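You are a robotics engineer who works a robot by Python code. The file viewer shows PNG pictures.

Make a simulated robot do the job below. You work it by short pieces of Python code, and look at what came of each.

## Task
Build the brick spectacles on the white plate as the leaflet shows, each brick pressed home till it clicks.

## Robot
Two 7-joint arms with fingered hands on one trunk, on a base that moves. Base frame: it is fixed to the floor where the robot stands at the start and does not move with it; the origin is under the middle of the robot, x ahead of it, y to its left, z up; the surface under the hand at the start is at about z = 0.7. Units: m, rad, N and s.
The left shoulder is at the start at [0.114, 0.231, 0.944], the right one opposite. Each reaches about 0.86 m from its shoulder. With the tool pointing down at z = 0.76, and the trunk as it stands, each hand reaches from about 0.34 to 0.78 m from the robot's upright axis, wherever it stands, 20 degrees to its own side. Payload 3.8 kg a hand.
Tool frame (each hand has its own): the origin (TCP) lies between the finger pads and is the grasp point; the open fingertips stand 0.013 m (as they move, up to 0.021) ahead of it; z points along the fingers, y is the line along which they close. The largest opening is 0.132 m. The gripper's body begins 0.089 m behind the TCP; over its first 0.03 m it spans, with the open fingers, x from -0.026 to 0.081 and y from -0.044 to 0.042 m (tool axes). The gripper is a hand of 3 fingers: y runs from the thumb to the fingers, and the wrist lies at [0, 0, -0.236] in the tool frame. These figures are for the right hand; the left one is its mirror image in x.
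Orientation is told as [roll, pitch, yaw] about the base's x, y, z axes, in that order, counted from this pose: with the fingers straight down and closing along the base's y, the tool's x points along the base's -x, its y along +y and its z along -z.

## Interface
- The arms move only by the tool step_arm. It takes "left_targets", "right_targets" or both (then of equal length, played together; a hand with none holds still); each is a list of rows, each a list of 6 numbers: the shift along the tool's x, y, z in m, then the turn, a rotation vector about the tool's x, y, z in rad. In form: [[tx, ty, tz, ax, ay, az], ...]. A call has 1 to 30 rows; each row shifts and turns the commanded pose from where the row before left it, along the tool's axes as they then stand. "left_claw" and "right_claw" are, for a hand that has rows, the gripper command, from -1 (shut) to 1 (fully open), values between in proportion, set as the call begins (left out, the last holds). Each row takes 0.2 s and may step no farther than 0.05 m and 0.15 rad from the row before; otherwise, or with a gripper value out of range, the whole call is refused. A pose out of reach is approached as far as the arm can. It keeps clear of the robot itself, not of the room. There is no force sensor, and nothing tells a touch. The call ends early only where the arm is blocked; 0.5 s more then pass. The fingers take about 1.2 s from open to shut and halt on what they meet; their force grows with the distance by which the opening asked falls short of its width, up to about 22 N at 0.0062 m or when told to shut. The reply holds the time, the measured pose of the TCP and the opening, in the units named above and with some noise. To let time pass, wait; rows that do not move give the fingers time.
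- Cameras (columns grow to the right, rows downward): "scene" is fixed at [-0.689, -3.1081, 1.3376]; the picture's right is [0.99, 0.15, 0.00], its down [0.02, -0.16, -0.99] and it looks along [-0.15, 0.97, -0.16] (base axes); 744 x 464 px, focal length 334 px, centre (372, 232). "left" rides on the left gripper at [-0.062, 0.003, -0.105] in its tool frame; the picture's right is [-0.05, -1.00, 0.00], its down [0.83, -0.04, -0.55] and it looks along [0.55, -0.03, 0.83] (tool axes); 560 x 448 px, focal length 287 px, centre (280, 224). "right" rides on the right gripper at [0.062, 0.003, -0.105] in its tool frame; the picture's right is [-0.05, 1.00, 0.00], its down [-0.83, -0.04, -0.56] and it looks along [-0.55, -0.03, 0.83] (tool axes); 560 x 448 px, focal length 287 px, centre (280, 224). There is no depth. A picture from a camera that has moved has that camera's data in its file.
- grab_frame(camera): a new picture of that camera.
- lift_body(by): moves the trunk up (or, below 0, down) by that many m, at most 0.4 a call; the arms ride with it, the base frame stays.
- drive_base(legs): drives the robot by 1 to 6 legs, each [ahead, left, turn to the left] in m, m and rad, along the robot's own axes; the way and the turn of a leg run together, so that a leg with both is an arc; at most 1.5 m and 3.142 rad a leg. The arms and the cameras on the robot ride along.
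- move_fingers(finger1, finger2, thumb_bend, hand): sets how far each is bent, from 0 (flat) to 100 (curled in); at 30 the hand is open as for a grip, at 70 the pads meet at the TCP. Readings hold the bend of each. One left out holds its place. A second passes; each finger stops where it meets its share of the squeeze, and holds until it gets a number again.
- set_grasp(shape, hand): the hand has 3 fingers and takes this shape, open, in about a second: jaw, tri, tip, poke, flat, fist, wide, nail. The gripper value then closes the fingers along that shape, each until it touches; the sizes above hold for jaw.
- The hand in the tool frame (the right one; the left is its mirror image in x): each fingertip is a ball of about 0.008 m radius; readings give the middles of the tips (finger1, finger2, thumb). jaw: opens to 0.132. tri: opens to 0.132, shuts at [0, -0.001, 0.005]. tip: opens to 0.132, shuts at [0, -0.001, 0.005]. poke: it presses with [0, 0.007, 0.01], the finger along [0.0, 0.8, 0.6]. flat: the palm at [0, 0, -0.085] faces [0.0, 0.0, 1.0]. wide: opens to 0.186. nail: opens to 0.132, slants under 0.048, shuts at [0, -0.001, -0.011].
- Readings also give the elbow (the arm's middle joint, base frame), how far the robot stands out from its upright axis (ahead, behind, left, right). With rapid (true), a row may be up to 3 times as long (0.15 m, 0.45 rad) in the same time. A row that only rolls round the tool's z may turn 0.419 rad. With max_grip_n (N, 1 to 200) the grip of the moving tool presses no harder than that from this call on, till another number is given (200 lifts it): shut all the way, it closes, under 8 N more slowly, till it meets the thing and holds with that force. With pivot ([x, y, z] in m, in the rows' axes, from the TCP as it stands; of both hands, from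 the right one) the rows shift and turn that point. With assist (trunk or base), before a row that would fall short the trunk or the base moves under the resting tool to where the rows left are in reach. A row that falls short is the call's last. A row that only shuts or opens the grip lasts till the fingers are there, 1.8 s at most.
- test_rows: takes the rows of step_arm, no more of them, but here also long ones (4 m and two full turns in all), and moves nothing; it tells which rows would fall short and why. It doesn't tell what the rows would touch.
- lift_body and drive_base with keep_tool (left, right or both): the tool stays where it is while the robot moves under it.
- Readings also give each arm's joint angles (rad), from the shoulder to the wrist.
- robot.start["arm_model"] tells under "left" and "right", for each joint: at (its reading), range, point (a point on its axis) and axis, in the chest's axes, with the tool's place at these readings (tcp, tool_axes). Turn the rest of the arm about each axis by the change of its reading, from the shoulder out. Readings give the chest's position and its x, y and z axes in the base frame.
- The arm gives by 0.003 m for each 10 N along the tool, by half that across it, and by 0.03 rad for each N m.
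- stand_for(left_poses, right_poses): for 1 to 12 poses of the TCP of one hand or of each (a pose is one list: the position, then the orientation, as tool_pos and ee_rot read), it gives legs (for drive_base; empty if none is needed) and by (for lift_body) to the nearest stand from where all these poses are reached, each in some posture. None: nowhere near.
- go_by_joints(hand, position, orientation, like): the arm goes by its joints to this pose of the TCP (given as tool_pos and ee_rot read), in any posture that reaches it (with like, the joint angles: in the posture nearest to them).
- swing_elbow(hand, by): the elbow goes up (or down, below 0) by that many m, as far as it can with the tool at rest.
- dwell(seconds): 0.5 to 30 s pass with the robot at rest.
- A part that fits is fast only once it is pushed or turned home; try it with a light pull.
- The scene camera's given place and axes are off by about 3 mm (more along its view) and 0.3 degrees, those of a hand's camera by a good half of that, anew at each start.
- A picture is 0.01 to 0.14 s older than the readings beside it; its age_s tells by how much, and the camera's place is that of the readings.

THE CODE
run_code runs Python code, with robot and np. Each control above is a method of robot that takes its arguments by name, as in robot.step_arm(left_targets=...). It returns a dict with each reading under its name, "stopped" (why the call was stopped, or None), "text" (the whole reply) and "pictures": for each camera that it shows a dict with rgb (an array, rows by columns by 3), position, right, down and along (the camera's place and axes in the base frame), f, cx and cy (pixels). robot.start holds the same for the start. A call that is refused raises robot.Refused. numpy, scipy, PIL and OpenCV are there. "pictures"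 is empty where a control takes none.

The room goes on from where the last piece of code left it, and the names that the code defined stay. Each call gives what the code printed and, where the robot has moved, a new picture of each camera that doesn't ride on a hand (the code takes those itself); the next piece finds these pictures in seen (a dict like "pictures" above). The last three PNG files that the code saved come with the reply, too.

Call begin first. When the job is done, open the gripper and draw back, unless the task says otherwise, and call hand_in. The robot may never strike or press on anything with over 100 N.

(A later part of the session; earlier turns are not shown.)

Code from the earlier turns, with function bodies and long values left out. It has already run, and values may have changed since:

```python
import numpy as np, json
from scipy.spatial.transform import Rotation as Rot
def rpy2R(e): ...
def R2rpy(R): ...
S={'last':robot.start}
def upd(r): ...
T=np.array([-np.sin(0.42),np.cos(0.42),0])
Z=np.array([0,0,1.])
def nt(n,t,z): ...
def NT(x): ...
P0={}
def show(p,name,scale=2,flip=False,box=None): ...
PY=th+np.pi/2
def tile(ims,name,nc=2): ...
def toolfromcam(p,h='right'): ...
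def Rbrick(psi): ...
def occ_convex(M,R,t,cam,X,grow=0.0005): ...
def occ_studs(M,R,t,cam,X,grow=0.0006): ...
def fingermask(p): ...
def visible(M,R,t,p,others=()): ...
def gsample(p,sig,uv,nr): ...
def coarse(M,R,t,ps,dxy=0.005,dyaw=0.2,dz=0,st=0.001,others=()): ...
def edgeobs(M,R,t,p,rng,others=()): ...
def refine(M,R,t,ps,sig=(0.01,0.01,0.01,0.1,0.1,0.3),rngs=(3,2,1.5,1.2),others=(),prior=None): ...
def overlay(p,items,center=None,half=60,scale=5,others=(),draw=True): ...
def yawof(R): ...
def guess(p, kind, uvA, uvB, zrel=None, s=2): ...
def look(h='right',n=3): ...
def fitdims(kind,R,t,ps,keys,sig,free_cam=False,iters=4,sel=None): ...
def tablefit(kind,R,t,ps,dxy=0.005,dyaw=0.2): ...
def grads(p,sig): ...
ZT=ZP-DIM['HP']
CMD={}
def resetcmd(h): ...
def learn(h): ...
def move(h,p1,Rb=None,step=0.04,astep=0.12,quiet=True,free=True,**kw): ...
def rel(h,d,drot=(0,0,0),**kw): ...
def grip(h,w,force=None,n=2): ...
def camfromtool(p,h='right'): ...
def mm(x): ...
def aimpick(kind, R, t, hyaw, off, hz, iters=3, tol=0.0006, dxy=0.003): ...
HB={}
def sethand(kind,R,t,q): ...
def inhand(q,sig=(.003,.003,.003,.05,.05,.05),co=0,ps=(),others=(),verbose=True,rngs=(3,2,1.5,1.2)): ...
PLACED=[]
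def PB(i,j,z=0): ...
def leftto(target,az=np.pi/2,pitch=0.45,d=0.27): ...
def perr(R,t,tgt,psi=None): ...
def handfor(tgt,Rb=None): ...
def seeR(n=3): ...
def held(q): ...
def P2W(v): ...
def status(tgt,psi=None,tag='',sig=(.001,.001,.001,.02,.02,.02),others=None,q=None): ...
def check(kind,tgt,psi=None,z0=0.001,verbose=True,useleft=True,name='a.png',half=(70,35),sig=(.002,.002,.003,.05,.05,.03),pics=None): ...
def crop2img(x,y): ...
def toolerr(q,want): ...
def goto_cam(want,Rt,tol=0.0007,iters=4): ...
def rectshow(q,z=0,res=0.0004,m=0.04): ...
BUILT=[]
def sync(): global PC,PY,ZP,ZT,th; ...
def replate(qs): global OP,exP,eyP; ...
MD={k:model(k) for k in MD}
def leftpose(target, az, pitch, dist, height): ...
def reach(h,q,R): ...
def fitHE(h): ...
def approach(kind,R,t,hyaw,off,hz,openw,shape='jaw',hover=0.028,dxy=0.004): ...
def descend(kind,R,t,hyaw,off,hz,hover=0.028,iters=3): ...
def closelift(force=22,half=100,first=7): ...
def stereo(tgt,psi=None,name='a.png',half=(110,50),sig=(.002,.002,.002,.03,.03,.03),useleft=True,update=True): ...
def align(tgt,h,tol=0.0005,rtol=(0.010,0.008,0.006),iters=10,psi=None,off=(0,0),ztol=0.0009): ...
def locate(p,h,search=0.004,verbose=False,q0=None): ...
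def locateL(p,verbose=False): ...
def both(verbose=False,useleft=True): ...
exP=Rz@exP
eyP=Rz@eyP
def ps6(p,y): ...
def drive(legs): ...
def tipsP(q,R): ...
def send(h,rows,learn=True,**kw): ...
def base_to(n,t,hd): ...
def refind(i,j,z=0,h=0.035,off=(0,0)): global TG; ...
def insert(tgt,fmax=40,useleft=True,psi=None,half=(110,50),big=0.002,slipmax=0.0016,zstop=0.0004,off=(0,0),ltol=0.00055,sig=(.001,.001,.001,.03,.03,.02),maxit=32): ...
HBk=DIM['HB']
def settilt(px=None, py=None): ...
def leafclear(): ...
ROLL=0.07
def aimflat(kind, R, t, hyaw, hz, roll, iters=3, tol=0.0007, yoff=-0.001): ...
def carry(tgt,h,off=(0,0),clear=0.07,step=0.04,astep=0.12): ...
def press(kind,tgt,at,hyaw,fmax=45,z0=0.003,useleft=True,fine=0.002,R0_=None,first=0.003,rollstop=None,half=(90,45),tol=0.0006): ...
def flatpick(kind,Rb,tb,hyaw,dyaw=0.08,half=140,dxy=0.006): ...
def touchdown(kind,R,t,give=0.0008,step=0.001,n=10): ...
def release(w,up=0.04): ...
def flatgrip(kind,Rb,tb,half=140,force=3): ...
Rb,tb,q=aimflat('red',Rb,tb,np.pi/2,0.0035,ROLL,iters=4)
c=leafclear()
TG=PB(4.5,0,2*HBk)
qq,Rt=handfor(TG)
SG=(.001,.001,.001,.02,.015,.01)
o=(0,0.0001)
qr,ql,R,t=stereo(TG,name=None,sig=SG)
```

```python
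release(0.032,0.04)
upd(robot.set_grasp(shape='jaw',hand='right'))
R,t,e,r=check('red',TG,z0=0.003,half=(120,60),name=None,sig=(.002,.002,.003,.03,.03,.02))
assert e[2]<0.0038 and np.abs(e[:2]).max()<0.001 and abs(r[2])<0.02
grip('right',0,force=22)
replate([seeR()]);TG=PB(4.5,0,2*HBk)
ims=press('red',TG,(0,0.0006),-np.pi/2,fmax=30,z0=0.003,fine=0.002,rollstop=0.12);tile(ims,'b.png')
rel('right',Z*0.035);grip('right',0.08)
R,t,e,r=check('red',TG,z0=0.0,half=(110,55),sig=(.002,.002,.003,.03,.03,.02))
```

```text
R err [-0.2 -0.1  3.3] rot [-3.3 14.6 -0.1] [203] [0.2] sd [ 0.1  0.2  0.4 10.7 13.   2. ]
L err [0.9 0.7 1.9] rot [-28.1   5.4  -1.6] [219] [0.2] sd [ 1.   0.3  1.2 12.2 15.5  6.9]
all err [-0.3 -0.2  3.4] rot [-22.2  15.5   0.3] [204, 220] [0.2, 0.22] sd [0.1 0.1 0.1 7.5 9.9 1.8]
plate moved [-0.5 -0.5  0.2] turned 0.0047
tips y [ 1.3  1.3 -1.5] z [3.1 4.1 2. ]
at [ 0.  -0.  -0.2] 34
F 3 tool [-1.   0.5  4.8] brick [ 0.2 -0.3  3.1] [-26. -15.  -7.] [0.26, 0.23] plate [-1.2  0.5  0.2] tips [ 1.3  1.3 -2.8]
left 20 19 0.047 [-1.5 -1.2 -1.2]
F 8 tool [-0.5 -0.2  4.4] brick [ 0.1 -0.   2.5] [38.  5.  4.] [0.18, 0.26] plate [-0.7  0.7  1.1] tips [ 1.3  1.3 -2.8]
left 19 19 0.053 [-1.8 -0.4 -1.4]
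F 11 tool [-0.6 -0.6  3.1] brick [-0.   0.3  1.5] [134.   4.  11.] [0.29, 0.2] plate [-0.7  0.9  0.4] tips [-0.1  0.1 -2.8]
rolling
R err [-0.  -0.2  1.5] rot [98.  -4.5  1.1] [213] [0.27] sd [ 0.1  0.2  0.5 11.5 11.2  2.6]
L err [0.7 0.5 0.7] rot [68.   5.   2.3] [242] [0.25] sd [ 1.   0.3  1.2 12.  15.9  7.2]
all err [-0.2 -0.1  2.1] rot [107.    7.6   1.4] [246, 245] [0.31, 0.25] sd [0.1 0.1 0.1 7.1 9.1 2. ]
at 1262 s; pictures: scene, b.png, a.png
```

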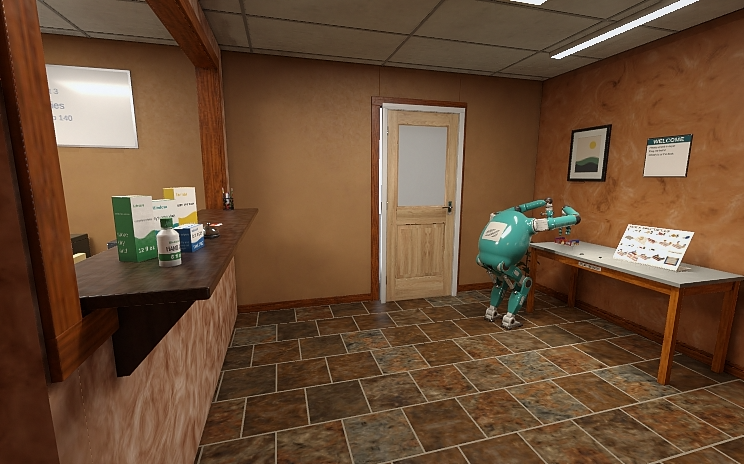

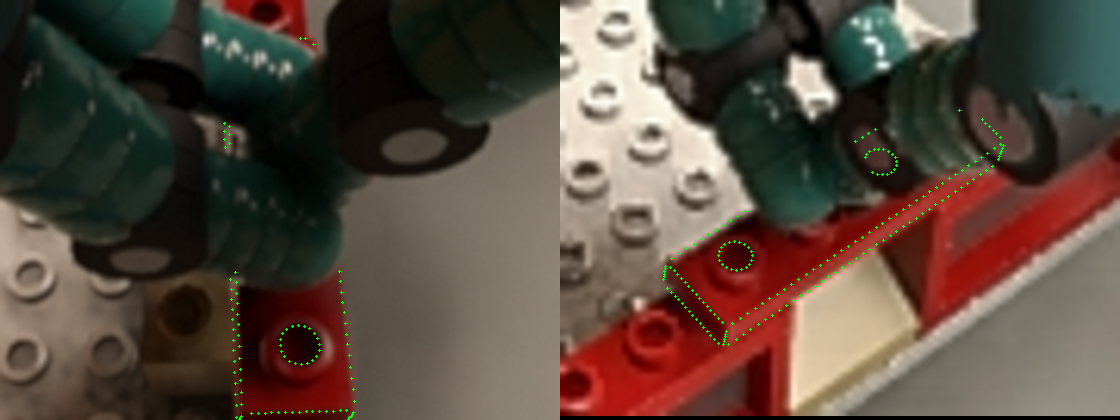

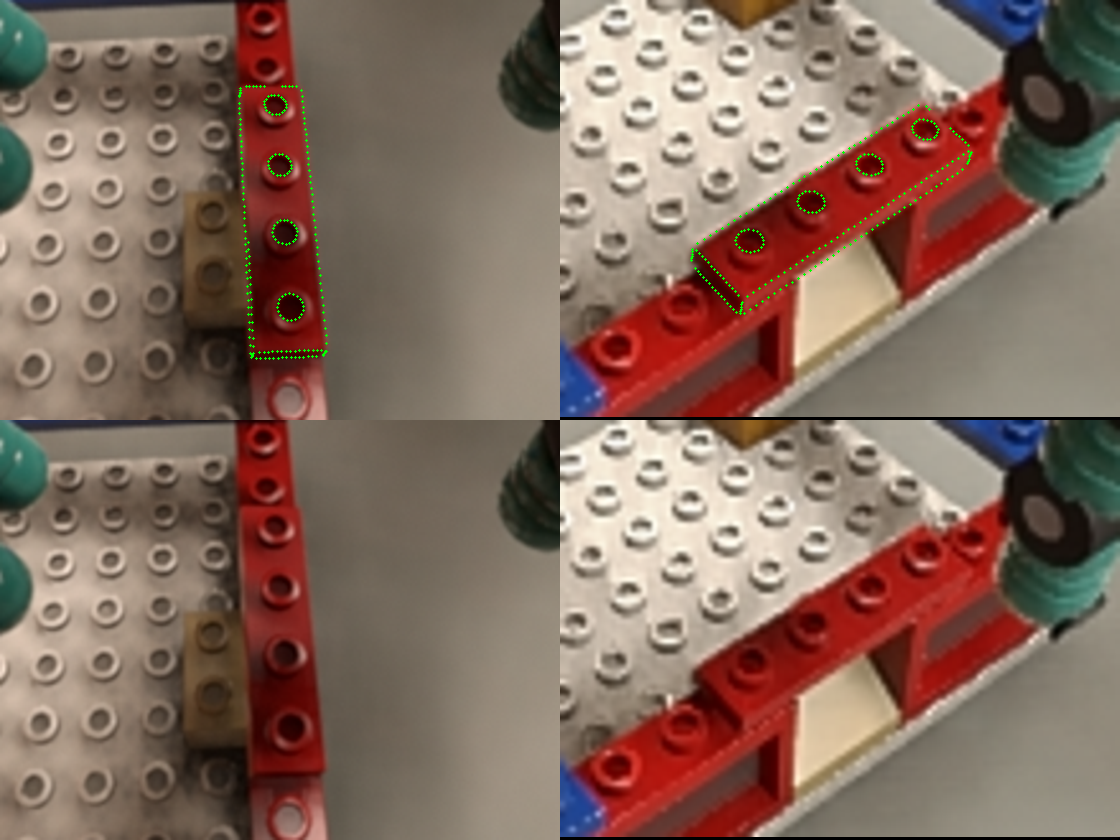

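```python
grip('right',0,force=22)
ims=press('red',TG,(0,0.0021),-np.pi/2,fmax=30,z0=0.002,fine=0.002,rollstop=0.2,R0_=Rot.from_rotvec(0.1*exP).as_matrix()@Rbrick(PY));tile(ims,'b.png')
rel('right',Z*0.035);grip('right',0.08)
R,t,e,r=check('red',TG,z0=0.0,half=(110,55),sig=(.002,.002,.003,.03,.03,.02))
```

```text
tips y [ 2.6  2.4 -0.2] z [4.2 3.7 1.8]
at [0.1 0.3 0.2] 34
left 19 17 0.063 [-2.9 -2.7 -4. ]
F 4 tool [0.2 0.6 4.4] brick [ 0.3 -0.   0.4] [121.   0.   2.] [0.32, 0.2] plate [-1.   0.5  0.9] tips [ 2.6  2.4 -0.2]
left 19 19 0.055 [-1.9 -1.  -1.3]
F 7 tool [-0.2 -0.1  3.5] brick [ 0.1 -0.   0.9] [107.   2.   4.] [0.25, 0.18] plate [-0.7  0.3  0.4] tips [ 2.6  2.4 -0.2]
left 19 15 0.072 [-2.7 -1.1 -3.3]
F 11 tool [-0.   0.3  2.5] brick [ 0.2 -0.  -0. ] [47. -2.  6.] [0.26, 0.2] plate [-0.6  1.  -0.5] tips [ 2.6  2.4 -0.2]
left 18 17 0.069 [-1.3  0.6 -0.6]
F 17 tool [-0.1  0.8  2.3] brick [-0.1 -0.1  0.5] [-24.  -2.   2.] [0.16, 0.18] plate [0.2 1.6 0.9] tips [ 2.6  2.4 -0.2]
left 19 17 0.056 [-1.6 -1.  -0.4]
F 22 tool [-0.2  1.   1.7] brick [-0.2 -0.1 -0.1] [-24.  11.   2.] [0.2, 0.19] plate [-0.   1.6  0.5] tips [ 3.3  4.2 -0.2]
left 19 17 0.066 [-0.8 -0.8 -0.2]
F 28 tool [-0.2  1.1  1.8] brick [-0.4  0.   0.4] [ 0. 16.  0.] [0.13, 0.25] plate [0.3 1.5 0.6] tips [ 3.3  4.2 -0.2]
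R err [-0.1 -0.2  0.5] rot [ 3.6  3.6 -1.9] [210] [0.17] sd [ 0.1  0.2  0.4 10.7 12.3  2.1]
L err [ 0.5  0.4 -0.5] rot [-25.9   1.4  -5.2] [217] [0.18] sd [ 1.   0.3  1.1 11.9 15.   7.2]
all err [-0.2 -0.2  0.6] rot [-8.8  6.  -2.2] [211, 219] [0.15, 0.22] sd [0.1 0.1 0.1 7.3 9.7 1.9]
at 1288 s; pictures: scene, b.png, a.png
```

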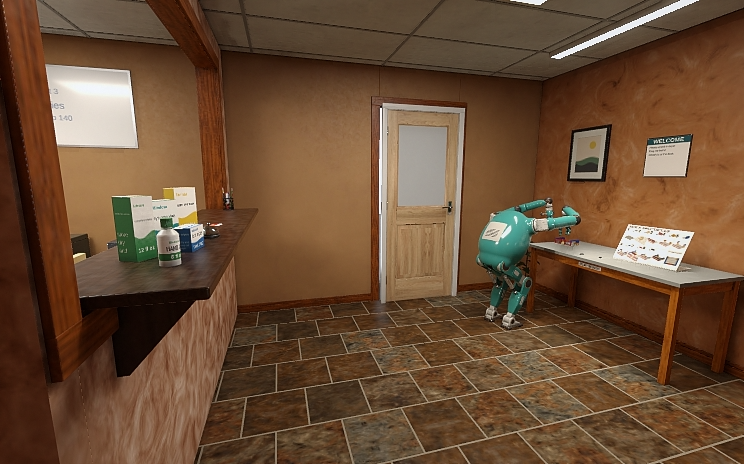

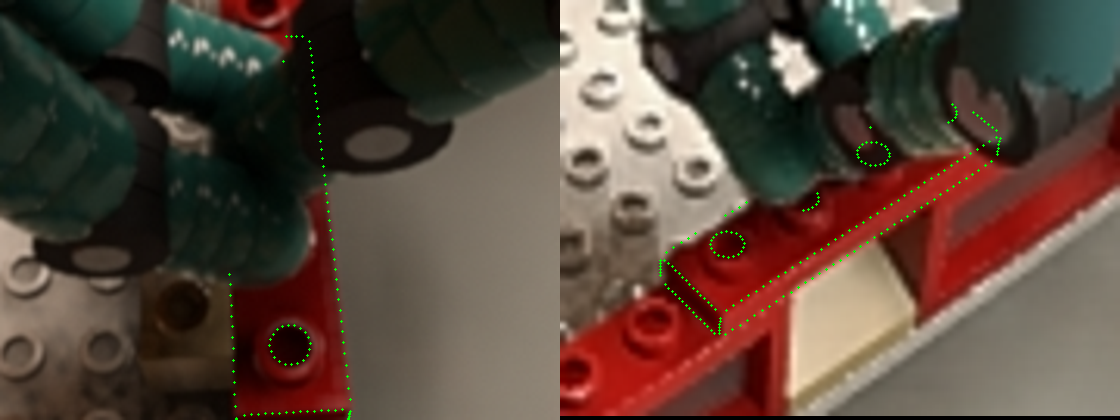

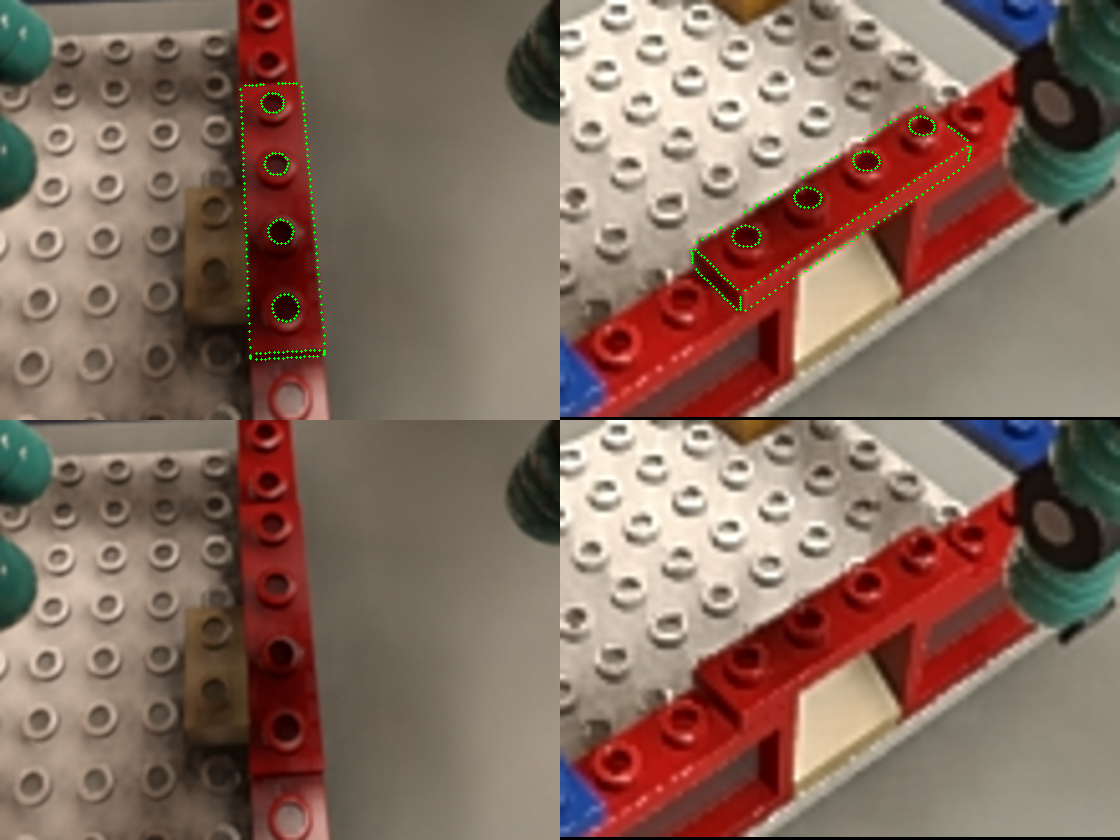

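```python
BUILT.append(('red',4.5,0,2*HBk));sync()
move('right',nt(0.62,-0.33,0.83),rpy2R([0,0,0.3]))
def inspect(target,az,pitch,dist,height,name,half=160,scale=3.6,n=8,center=None):
    q,R=leftpose(target,az,pitch,dist,height)
    print(tipsP(q,R))
    if not(reach('left',q+Z*0.05,R)): return None
    move('left',q+Z*0.05,R)
    if not reach('left',q,R): return None
    move('left',q,R,step=0.02)
    p=look('left',n)
    overlay(p,PLACED,center=target if center is None else center,half=half,scale=scale,draw=False).save(name);return p
p=inspect(PB(4.5,-0.5,0.025),2.85,0.72,0.17,0.085,'a.png',half=150,scale=4)
```

```text
[array([-57., -44.,  27.]), array([ 154., -107.,   27.]), array([-48., -15.,  54.]), array([163., -78.,  54.])]
at 1294 s; pictures: scene, a.png
```

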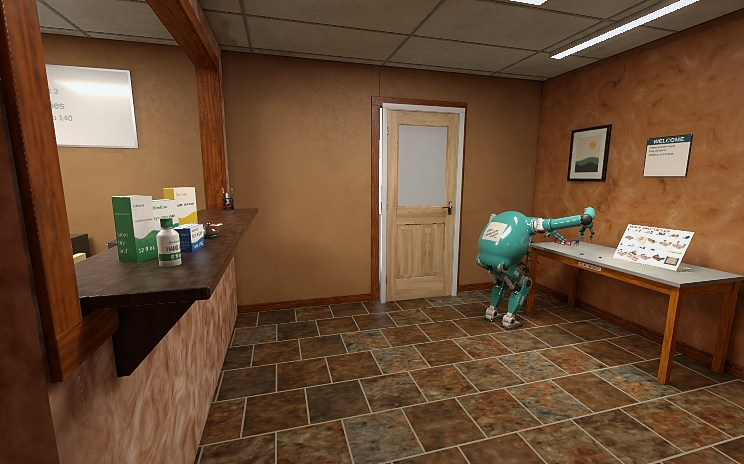

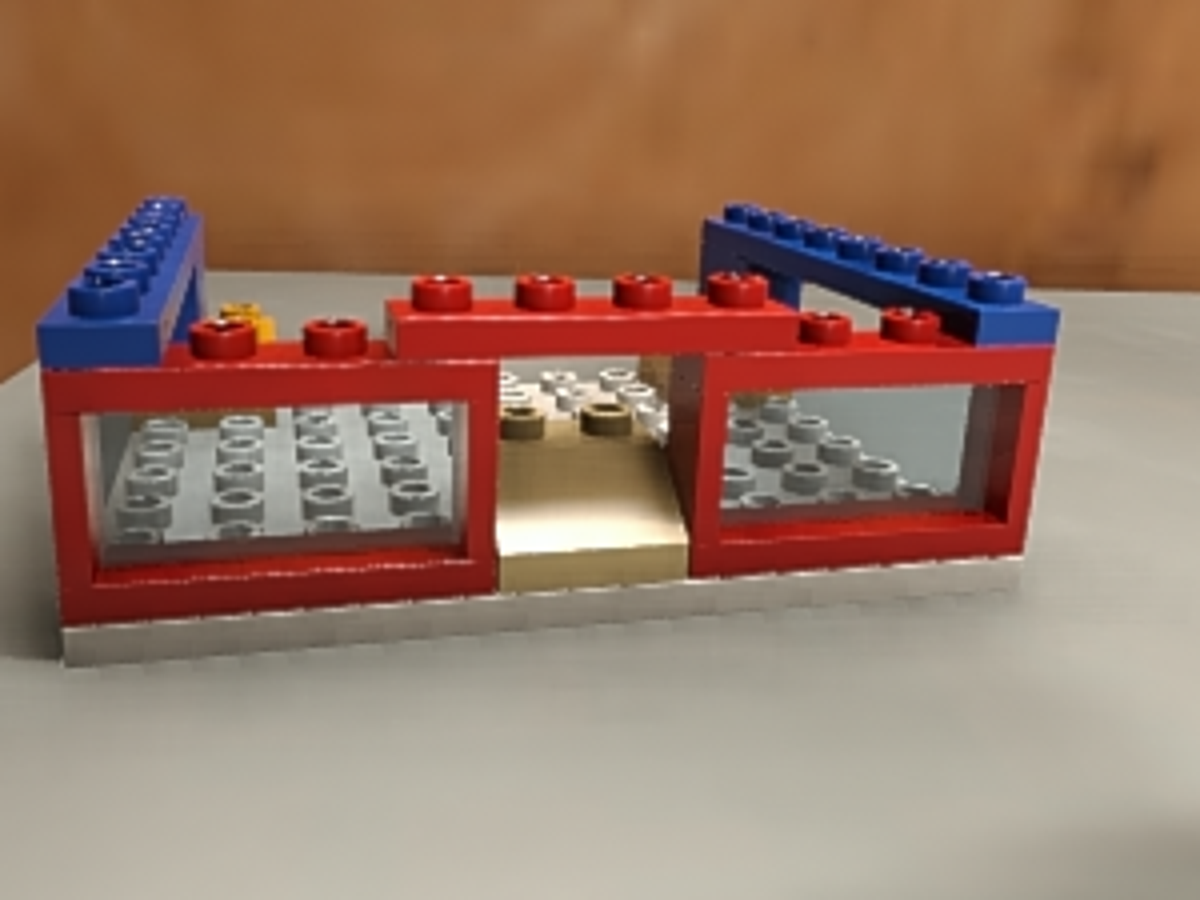

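```python
rel('left',Z*0.09)
leftto(PB(2.5,1.5,0.03),az=1.6,pitch=0.2,d=0.30)
tb=P0['k1'].copy();tb[2]=ZT;Rb=Rbrick(0.45-np.pi/2)
assert reach('right',tb-Z*0.004,rpy2R([ROLL,0,0.45]))
def flatpick(kind,Rb,tb,hyaw,dyaw=0.08,half=140,dxy=0.006):
    Rs=rpy2R([ROLL,0,yawof(Rb)+hyaw])
    move('right',tb+Z*0.10,Rs)
    if S['last']['right_shape']!='nail': upd(robot.set_grasp(shape='nail',hand='right'))
    grip('right',0.023,force=22)
    move('right',tb+Z*0.03,Rs,step=0.02)
    q=look();Rb,tb,inf=tablefit(kind,Rb,tb,[q],dxy,dyaw);print(NT(tb).round(4),yawof(Rb)+hyaw,inf['med'])
    tile([overlay(q,[(MD[kind],Rb,tb)],half=half,scale=280/half,draw=d) for d in (True,False)],'b.png')
    assert inf['med'][0]<0.45
    return Rb,tb,q
Rb,tb,q=flatpick('tile',Rb,tb,np.pi/2,dyaw=0.2,half=70)
```

```text
t 1298.3 left [0.5648 0.4174 0.8573] [0.002 0.198 2.2  ] w 0.1854 stopped None
cmd off [-0.0054  0.0017 -0.0016]
cmd off [ 0.006  -0.0008 -0.0002]
[ 0.53   -0.3814  0.6971] 0.29946111316371615 [0.1]
at 1306 s; pictures: scene, b.png
```

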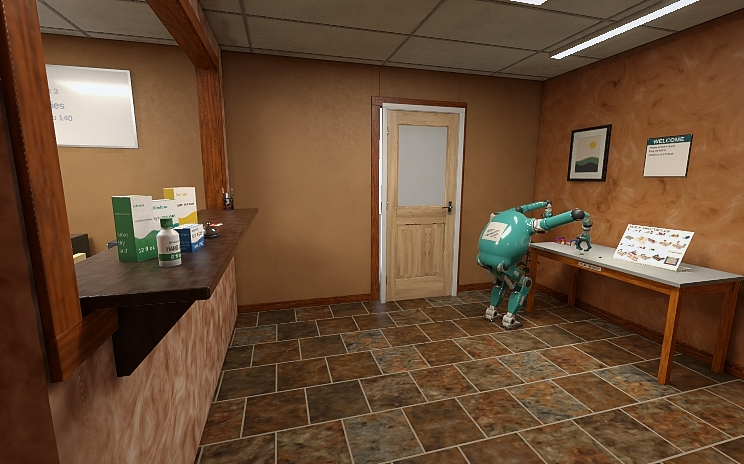

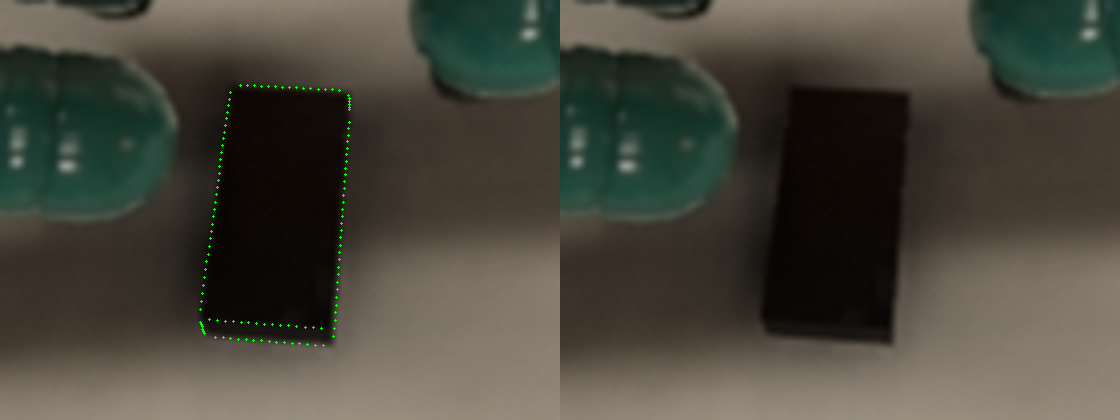

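```python
Rb,tb,q=aimflat('tile',Rb,tb,np.pi/2,0.02,ROLL,iters=2,tol=0.001)
Rb,tb,q=aimflat('tile',Rb,tb,np.pi/2,0.0035,ROLL,iters=5,tol=0.0006)
flatgrip('tile',Rb,tb,half=80)
for k in range(3):
    upd(robot.dwell(seconds=1.5));q=look();R,t=inhand(q,sig=(.002,.002,.002,.03,.03,.03));print('above table',mm(t[2]-ZT),S['last']['right_width'])
```

```text
brick [ 0.6393 -0.1322  0.6977] -1.27 [0.13] err [ 2.7  3.9 11.2] [  6.9 -12.2 151.6]
brick [ 0.6384 -0.1332  0.6979] -1.269 [0.14] err [-0.5  0.4 -0.7] [-6.  -1.8 -3.1]
brick [ 0.6385 -0.1332  0.6979] -1.27 [0.13] err [-0.5 -0.6 15.9] [-6.  -1.9 -2. ]
brick [ 0.6387 -0.1333  0.6979] -1.27 [0.19] err [-0.5  0.4  0.6] [ 8.  -1.8 -2.8]
height 4.3 read 3.9 give 0.0 in tool [-0.6 -1.7  4.2] tips z [-10.6 -11.7 -11.9] 0.022
height 3.4 read 2.9 give 0.0 in tool [ 0.4 -1.4  3.3] tips z [-10.6 -11.7 -11.9] 0.022
height 2.3 read 1.8 give -0.0 in tool [ 0.5 -2.3  2.2] tips z [-10.6 -11.7 -11.9] 0.022
height 1.3 read 0.2 give -0.4 in tool [ 0.5 -2.3  1.1] tips z [-10.6 -11.7 -11.9] 0.022
height 0.6 read -0.7 give -0.2 in tool [ 0.5 -2.2  0.4] tips z [-10.6 -11.7 -11.3] 0.022
height 0.4 read -0.9 give 0.6 in tool [ 0.5 -2.2  0.2] tips z [-10.6 -11.7 -12.6] 0.0225
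height 0.2 read 0.9 give 2.4 in tool [ 0.4 -2.1  0.1] tips z [-10.6 -11.7 -12.4] 0.0228
0.0117 [[0.0122, 0.0131, -0.011], [-0.0119, 0.0119, -0.0114], [0.0003, -0.0153, -0.0133]]
in hand [-0.4 -2.1 -0.7] tilt [-4.4 74.9] yaw -1.58 [56] [0.08] sd [ 0.4   0.16  0.66 19.85 16.75  5.43]
in hand [ 0.4 -2.1  0.5] tilt [-17.7  80.9] yaw -1.574 [68] [0.09] sd [ 0.35  0.15  0.59 19.99 14.9   5.17]
above table 1.0 0.0109
in hand [ 0.4 -2.3  2.5] tilt [-47.3  77.9] yaw -1.583 [64] [0.14] sd [ 0.44  0.25  0.74 23.01 16.74 11.86]
above table 1.9 0.0087
in hand [ 0.4 -2.1  2.5] tilt [-51.9  65.6] yaw -1.569 [63] [0.13] sd [ 0.42  0.17  0.69 20.47 14.46  6.65]
above table 6.2 0.0086
in hand [ 0.4 -2.1  2.5] tilt [-52.2  57.4] yaw -1.568 [63] [0.11] sd [ 0.43  0.17  0.71 20.44 14.85  6.7 ]
above table 6.3 0.0086
in hand [ 0.6 -2.3  2.2] tilt [-28.6  74.5] yaw -1.556 [63] [0.13] sd [ 0.47  0.18  0.78 21.32 17.42  7.6 ]
above table 6.5 0.0074
in hand [ 0.2 -2.5  2.9] tilt [-10.8  81.4] yaw -1.555 [63] [0.11] sd [ 0.38  0.17  0.63 21.08 15.51  7.44]
above table 5.8 0.0074
at 1330 s; pictures: scene, a.png
```

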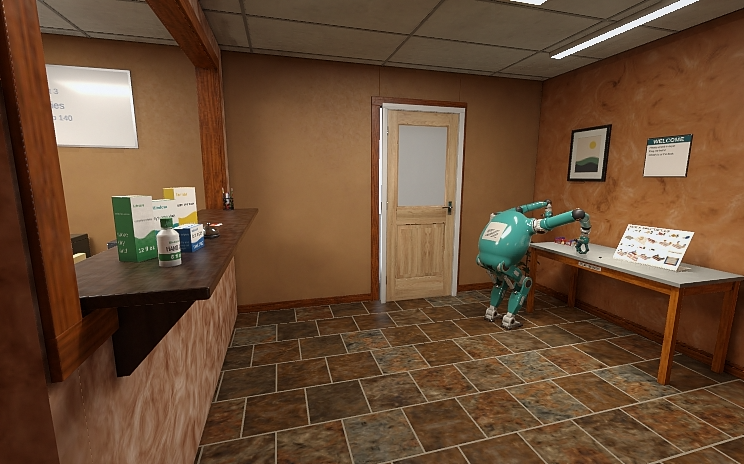

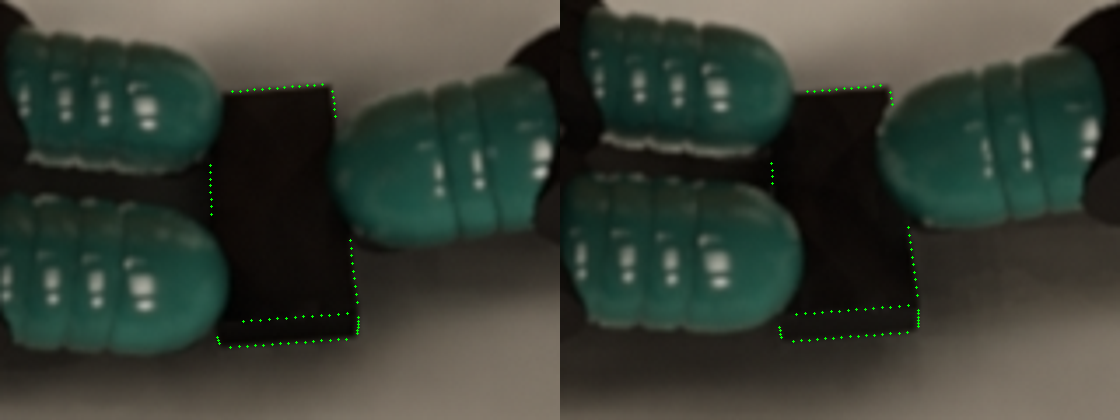

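```python
rel('right',-Z*0.003,free=False)
for k in range(5):
    upd(robot.dwell(seconds=5));q=look();R,t=inhand(q,sig=(.002,.002,.002,.01,.01,.03));print('above table',mm(t[2]-ZT),S['last']['right_width'])
overlay(q,[(MD['tile'],R,t)],half=80,scale=3.5).save('a.png')
```

```text
in hand [ 0.1 -2.3  3.4] tilt [-13.8  79.6] yaw -1.554 [59] [0.12] sd [0.26 0.12 0.46 9.52 8.87 6.76]
above table 2.4 0.0064
in hand [ 0.2 -1.5  3.5] tilt [-11.2  82.9] yaw -1.521 [58] [0.12] sd [ 0.29  0.17  0.51  9.73  9.32 12.18]
above table 2.2 0.0055
in hand [ 0.  -2.7  3.4] tilt [-12.9  81.2] yaw -1.553 [57] [0.09] sd [0.26 0.12 0.45 9.52 8.89 6.81]
above table 2.3 0.0064
in hand [ 0.1 -2.6  3.3] tilt [-12.9  82. ] yaw -1.554 [57] [0.08] sd [0.26 0.12 0.46 9.51 8.88 6.92]
above table 2.5 0.0063
in hand [ 0.1 -2.6  3.2] tilt [-13.1  82.7] yaw -1.553 [57] [0.07] sd [0.26 0.11 0.45 9.49 8.76 6.8 ]
above table 2.5 0.0063
at 1358 s; pictures: scene, a.png
```

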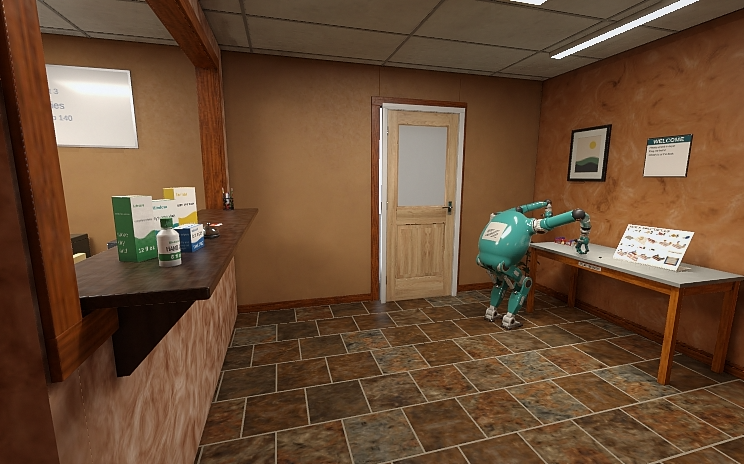

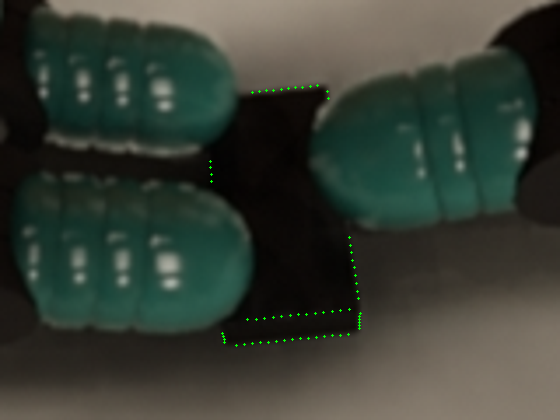

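```python
settilt(-0.005,0.08)
TG=PB(1.5,0,2*HBk)
qq,Rt=handfor(TG);print(R2rpy(Rt),reach('right',qq,Rt))
rel('right',Z*0.015,step=0.005)
move('right',nt(0.58,-0.2,ZT+0.025),rpy2R([ROLL,0,1.4]),step=0.015,astep=0.08)
carry(TG,0.018,clear=0.068,step=0.012,astep=0.06)
qr,ql,R,t=stereo(TG,half=(120,50),name='b.png',sig=(.001,.001,.001,.02,.02,.02));print(qr['nin'],ql['nin'],S['last']['right_width'])
```

```text
[ 0.0801104  -0.0050016   2.15370877] True
in hand [ 0.4 -1.8  3.1] tilt [-8.7 92.7] yaw -1.557 [51, 23] [0.21, 0.38] sd [ 0.15  0.15  0.21 14.89 16.26  7.79]
err [ 0.  -0.5 17.1] rot [14.8 -3.2 -0.2] plate [-1.7 -0.6 -0.3]
32 23 0.0045
at 1370 s; pictures: scene, b.png
```

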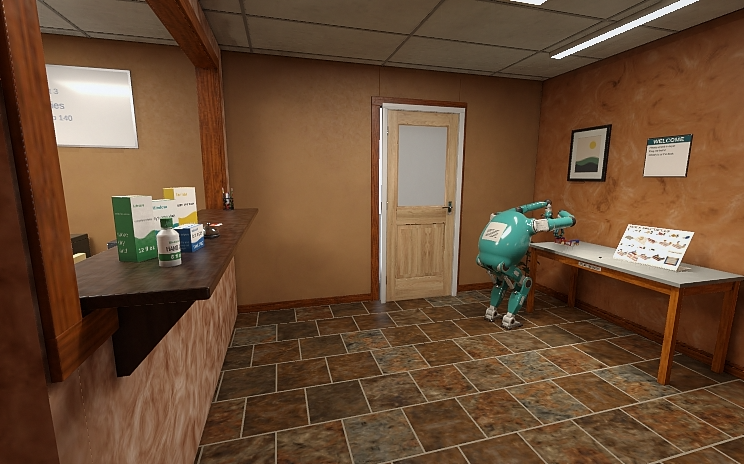

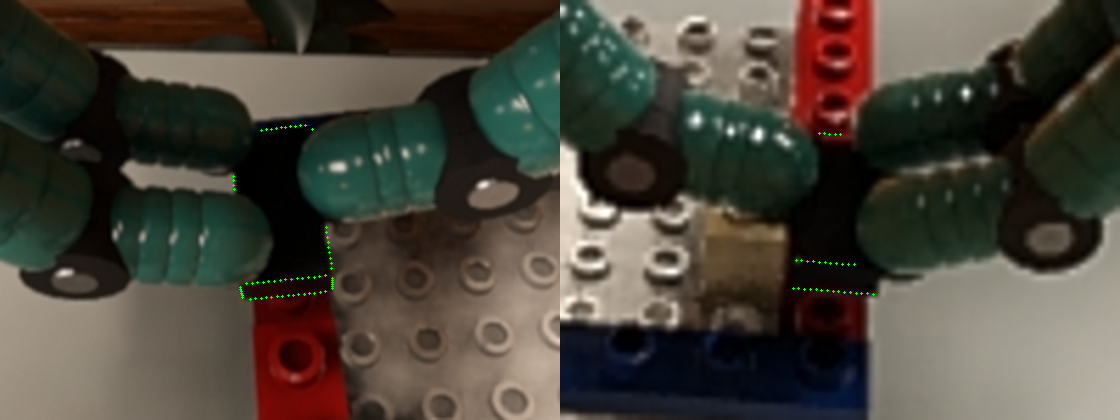

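```python
SG=(.0005,.0005,.0005,.015,.015,.015)
def tileinsert(tgt,off,ltol=0.00038,maxit=22):
    M=MD['tile'];q=seeR();frees=[(CMD['right'][0]-toolfromcam(q)[0])[2]];F=0;R,t=held(q);e,r=perr(R,t,tgt);zb=e[2]
    for k in range(maxit):
        el=e[:2]-off
        if zb>0.0039 and (abs(el[0])>ltol or abs(el[1])>0.00055 or F>4.5):
            if F>4.5 and abs(el[0])<=ltol: el=el+[0.0004*np.sign(-r[1]),0]*np.array([1,0])*-1
            rel('right',P2W([*(-0.55*el),(F*0.0003+0.0002) if F>2.5 else 0]),free=False,step=0.002)
        else: rel('right',-Z*0.001,free=False,step=0.002)
        qr,ql=both();Rr,tr=held(qr);e0,_=perr(Rr,tr,tgt);c=(CMD['right'][0]-toolfromcam(qr)[0])[2]
        R,t,inf=refine(M,Rr,tr,[qr,ql],sig=(.0005,.0005,.0005,.03,.03,.015),rngs=(3,2,1.2),others=PLACED)
        e,r=perr(R,t,tgt);zb=e[2]
        if zb>0.0069: frees.append(c)
        F=(np.mean(frees)-c)/0.0003
        print('F %.0f'%F,'hand',mm(e0),'tile',mm(e),mm(r).round(),inf['n'],'plate',mm(qr['shift']),'w',S['last']['right_width'])
        if (zb<0.0039 and F>6) or F>10 or np.linalg.norm(qr['shift'])>0.0045 or abs(e[2]-e0[2])>0.002: break
    tile([overlay(q,[(M,R,t)],half=h,scale=280/h,others=PLACED) for q,h in zip([qr,ql],(110,45))],'a.png')
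    return e,r,F
o=np.array([-0.0001,0.0])
q,ok=align(TG,0.0085,rtol=(0.025,0.015,0.01),off=o,tol=0.0006,iters=3)
qr,ql,R,t=stereo(TG,name=None,sig=SG)
q,ok=align(TG,0.0077,rtol=(0.025,0.015,0.01),off=o,tol=0.0004,iters=4)
e,r,F=tileinsert(TG,o,maxit=12)
```

```text
aligned 1 err [-0.5 -0.3  0.8] rot [16.1 -4.1 -0.6] studs 30 plate [-0.5  0.5 -0.6]
in hand [ 0.4 -1.8  3.2] tilt [-4.9 95.9] yaw -1.557 [52, 13] [0.23, 0.26] sd [ 0.14  0.14  0.26 13.47 13.67  7.15]
err [-0.5 -0.3  9.3] rot [20.2  0.3 -1. ] plate [-0.5  0.4 -0.7]
aligned 3 err [-0.4 -0.2  0.7] rot [19.2 -0.3 -0.8] studs 28 plate [-0.7 -0.2 -0.1]
F 0 hand [0.1 0.  8.5] tile [-0.   0.1  8.3] [32. 13. -4.] [44, 14] plate [-1.1 -0.1 -0.5] w 0.0045
F 0 hand [0.4 1.  7.4] tile [0.8 0.9 7.3] [16. -7. -7.] [51, 16] plate [-0.4  0.1 -0.2] w 0.0045
F 0 hand [0.1 0.  7.5] tile [0.5 0.  6.9] [15. 28.  1.] [38, 8] plate [-0.2  0.4  0.1] w 0.0045
F 0 hand [0.1 0.  7.5] tile [0.6 0.  7. ] [14. 24.  0.] [38, 7] plate [-0.2  0.3  0. ] w 0.0045
F 0 hand [0.1 0.  7.6] tile [0.6 0.  7. ] [12. 23. -0.] [38, 8] plate [-0.1  0.3  0.1] w 0.0045
F -1 hand [-1.2 -0.4  7.2] tile [-1.2 -0.4  7.3] [23.  3.  1.] [43, 20] plate [-0.6 -0.6 -0.3] w 0.0045
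F -1 hand [-1.2 -0.4  7.1] tile [-1.1 -0.3  7.4] [36.  5. -4.] [48, 20] plate [-0.7 -0.7 -0.3] w 0.0045
F -1 hand [0.2 0.1 7.2] tile [0.5 0.2 6.6] [22. 18. -2.] [44, 8] plate [ 0.4  0.1 -0.6] w 0.0045
F -1 hand [-0.7  0.6  7.2] tile [-0.8  0.6  7. ] [31. -7. -6.] [53, 25] plate [-1.1 -0.  -0.3] w 0.0045
F 0 hand [ 0.6 -0.2  7.4] tile [ 0.9 -0.2  7.2] [16. -5.  1.] [47, 14] plate [-0.1  0.7  0.5] w 0.0045
F -0 hand [-0.3  0.2  7.3] tile [-0.3  0.2  7.1] [27. -1. -4.] [43, 25] plate [-0.9 -0.5  0. ] w 0.0045
F 3 hand [-0.3  0.2  7.2] tile [0.6 0.2 6.6] [24. 16.  2.] [39, 19] plate [-0.9 -0.6 -0.1] w 0.0045
at 1388 s; pictures: scene, a.png
```

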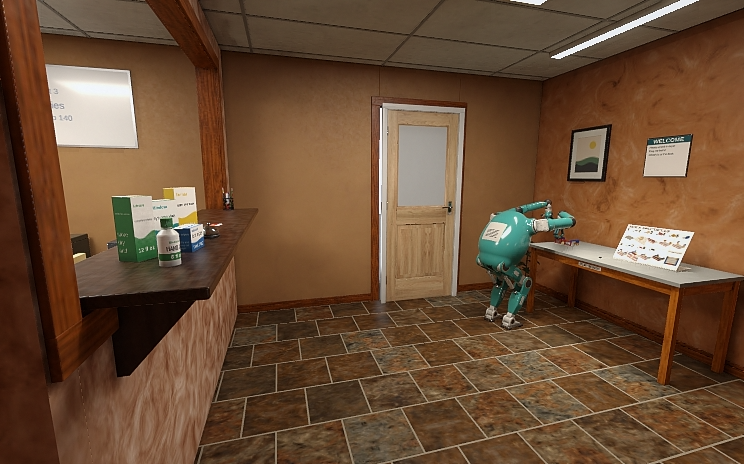

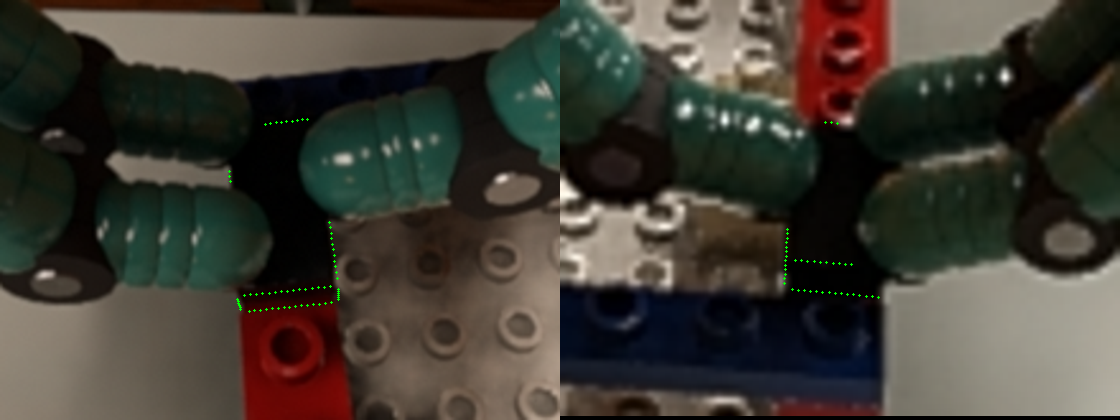

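```python
def hs(tag=''):
    q=seeR();R,t=held(q);e,r=perr(R,t,TG);d=CMD['right'][0]-toolfromcam(q)[0]
    print(tag,'hand',mm(e),mm(r).round(),'cmd-cam',mm([d@exP,d@eyP,d[2]]),'plate',mm(q['shift']),'w',S['last']['right_width']);return q,e,d
q,e,d0=hs()
for k in range(2):
    rel('right',-Z*0.001,free=False);q,e,d=hs(k)
def bright(p,g=0.55):
    p=dict(p);p['rgb']=255*(np.asarray(p['rgb'])/255)**g;return p
qr,ql=both();R,t=held(qr)
tile([overlay(bright(q),[(MD['tile'],R,t)],half=h,scale=280/h,others=PLACED,draw=dr) for dr in (True,False) for q,h in zip([qr,ql],(90,40))],'a.png')
```

```text
hand [-0.3  0.2  7.2] [20.  1. -1.] cmd-cam [ 0.6 -0.3 -0.2] plate [-0.9 -0.6 -0.1] w 0.0045
0 hand [-0.2  0.3  5.8] [19. -1. -1.] cmd-cam [ 0.5 -0.4  0.3] plate [ 0.1 -0.5 -0.6] w 0.0045
1 hand [-0.2  0.2  4.8] [19. -2. -1.] cmd-cam [ 0.6 -0.3  0.3] plate [-0.6  0.3 -0.1] w 0.0045
at 1391 s; pictures: scene, a.png
```

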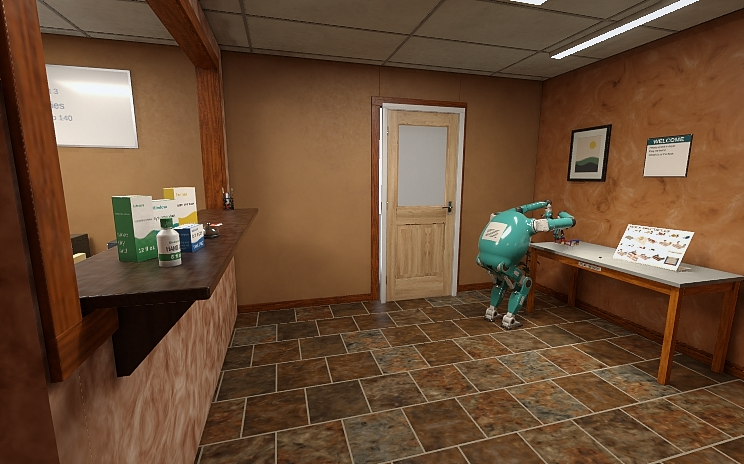

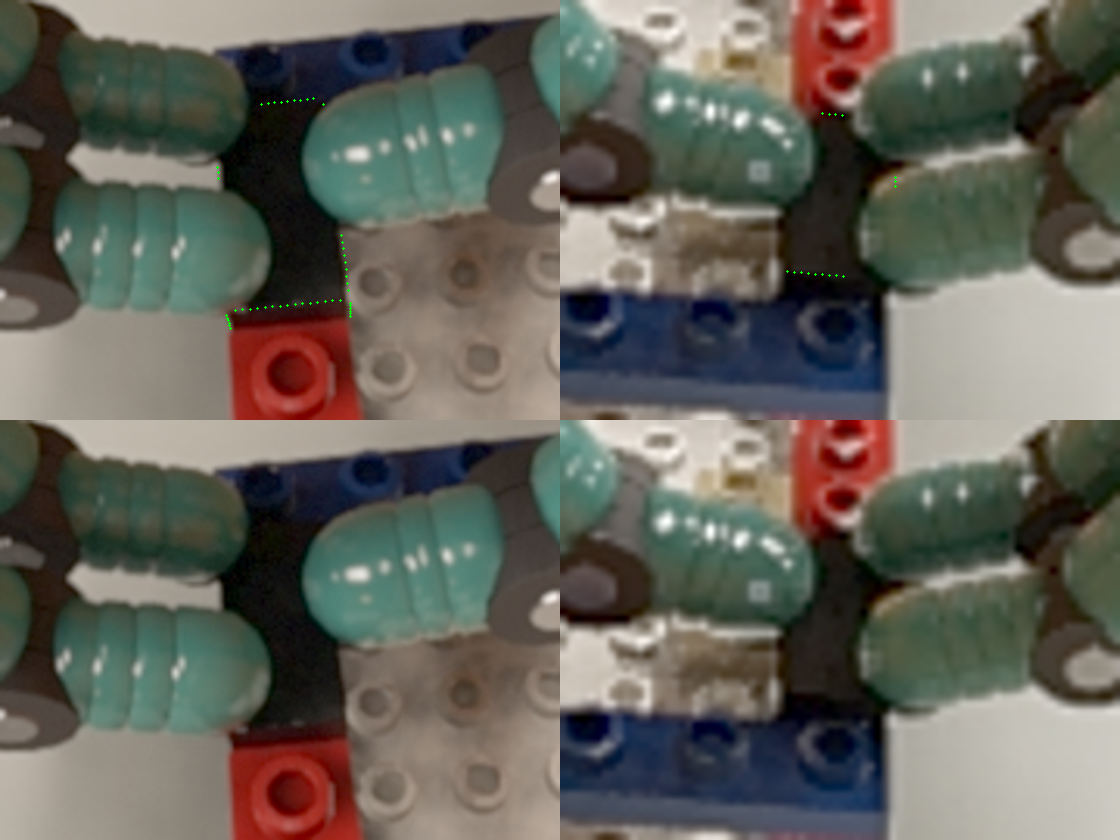

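```python
free=0.0002
for k in range(9):
    rel('right',-Z*0.001,free=False);q,e,d=hs(k)
    if (free-d[2])/0.0003>11 or np.linalg.norm(q['shift'])>0.004: break
qr,ql=both();R,t=held(qr)
tile([overlay(bright(q),[(MD['tile'],R,t)],half=h,scale=280/h,others=PLACED,draw=False) for q,h in zip([qr,ql],(90,40))],'a.png')
```

```text
0 hand [ 0.2 -0.2  3.9] [20. -1.  3.] cmd-cam [0.2 0.2 0.2] plate [ 0.4 -0.8  0.4] w 0.0045
1 hand [ 0.2 -0.3  3.3] [20.  1.  4.] cmd-cam [ 0.2  0.2 -0.3] plate [ 0.9 -1.4 -0. ] w 0.0045
2 hand [ 0.2 -0.3  3. ] [22.  1.  4.] cmd-cam [ 0.2  0.2 -0.9] plate [ 0.7 -1.1 -0.4] w 0.0043
3 hand [ 0.3 -0.1  2.1] [20.  2.  6.] cmd-cam [ 0.1  0.1 -1. ] plate [-0.1 -0.8 -0.5] w 0.0043
4 hand [ 0.2 -0.2  2.1] [20.  1.  5.] cmd-cam [ 0.1  0.1 -2.1] plate [-0.  -0.6 -0.4] w 0.0043
5 hand [ 0.2 -0.2  1.8] [21.  2.  5.] cmd-cam [ 0.2  0.2 -2.7] plate [-0.1 -0.7 -0.5] w 0.0048
6 hand [ 0.2 -0.3  1.4] [22.  1.  6.] cmd-cam [ 0.2  0.3 -3.3] plate [-0.5 -0.5  0.2] w 0.005
left 20 19 0.043 [-0.6 -0.2  0.1]
at 1399 s; pictures: scene, a.png
```

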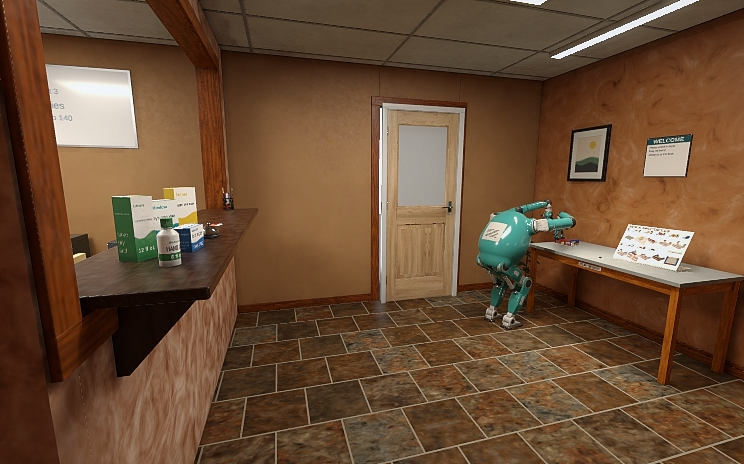

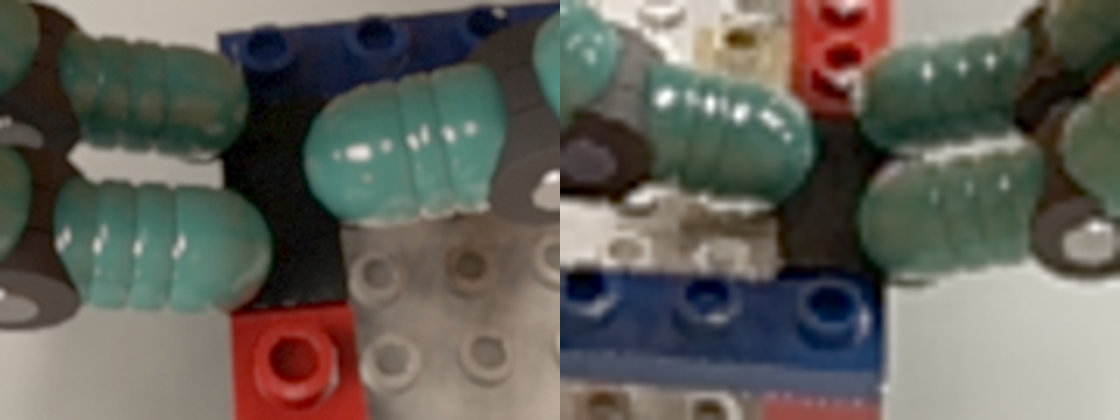

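```python
for k in range(3):
    rel('right',-Z*0.001,free=False);q,e,d=hs(k)
    if S['last']['right_width']>0.009 or np.linalg.norm(q['shift'])>0.004: break
rel('right',Z*max(0,free-d[2]-0.001),free=False,step=0.002)
release(0.03,0.04)
upd(robot.set_grasp(shape='jaw',hand='right'))
qr,ql=both()
M=MD['tile'];R,t,inf=refine(M,Rbrick(PY),TG+Z*0.001,[qr,ql],sig=(.0004,.0004,.003,.05,.05,.01),others=PLACED);print([mm(x) for x in perr(R,t,TG)],inf['n'])
tile([overlay(bright(q),[(M,R,t)],half=h,scale=280/h,others=PLACED,draw=dr) for dr in (True,False) for q,h in zip([qr,ql],(70,35))],'a.png')
```

```text
0 hand [ 0.3 -0.4  1. ] [21.  4.  6.] cmd-cam [ 0.1  0.4 -4. ] plate [-0.4 -1.6 -0.1] w 0.0055
1 hand [ 0.3 -0.4 -0. ] [21.  1.  6.] cmd-cam [ 0.1  0.4 -3.9] plate [-0.6 -0.9 -1.1] w 0.0055
2 hand [ 0.3 -0.3 -0.2] [20.  1.  6.] cmd-cam [ 0.1  0.3 -4.7] plate [-0.5 -0.9 -1. ] w 0.0057
right studs 43 5 in 3 med 0.048 shift [  0.4 -41.9 -27. ]
[array([-0. , -0.2,  0.5]), array([ 10.8,  57.3, -13. ])] [64, 50]
at 1408 s; pictures: scene, a.png
```

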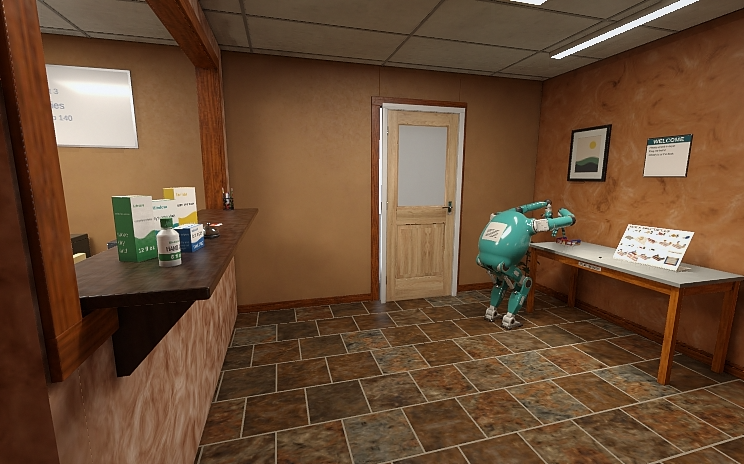

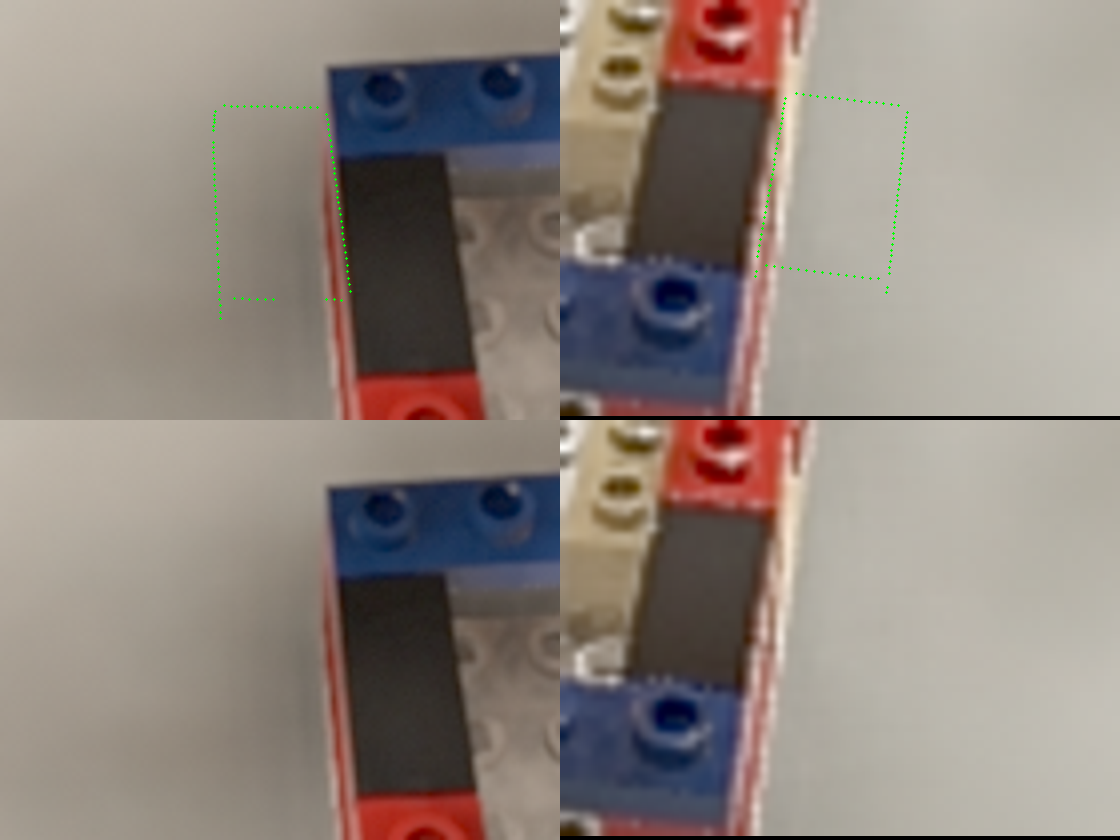

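```python
pr=look();pl=look('left')
tile([rectshow(pr),rectshow(pl)],'a.png');show(pl,'b.png',1.6,True)
```

```text
at 1409 s; pictures: scene, a.png, b.png
```

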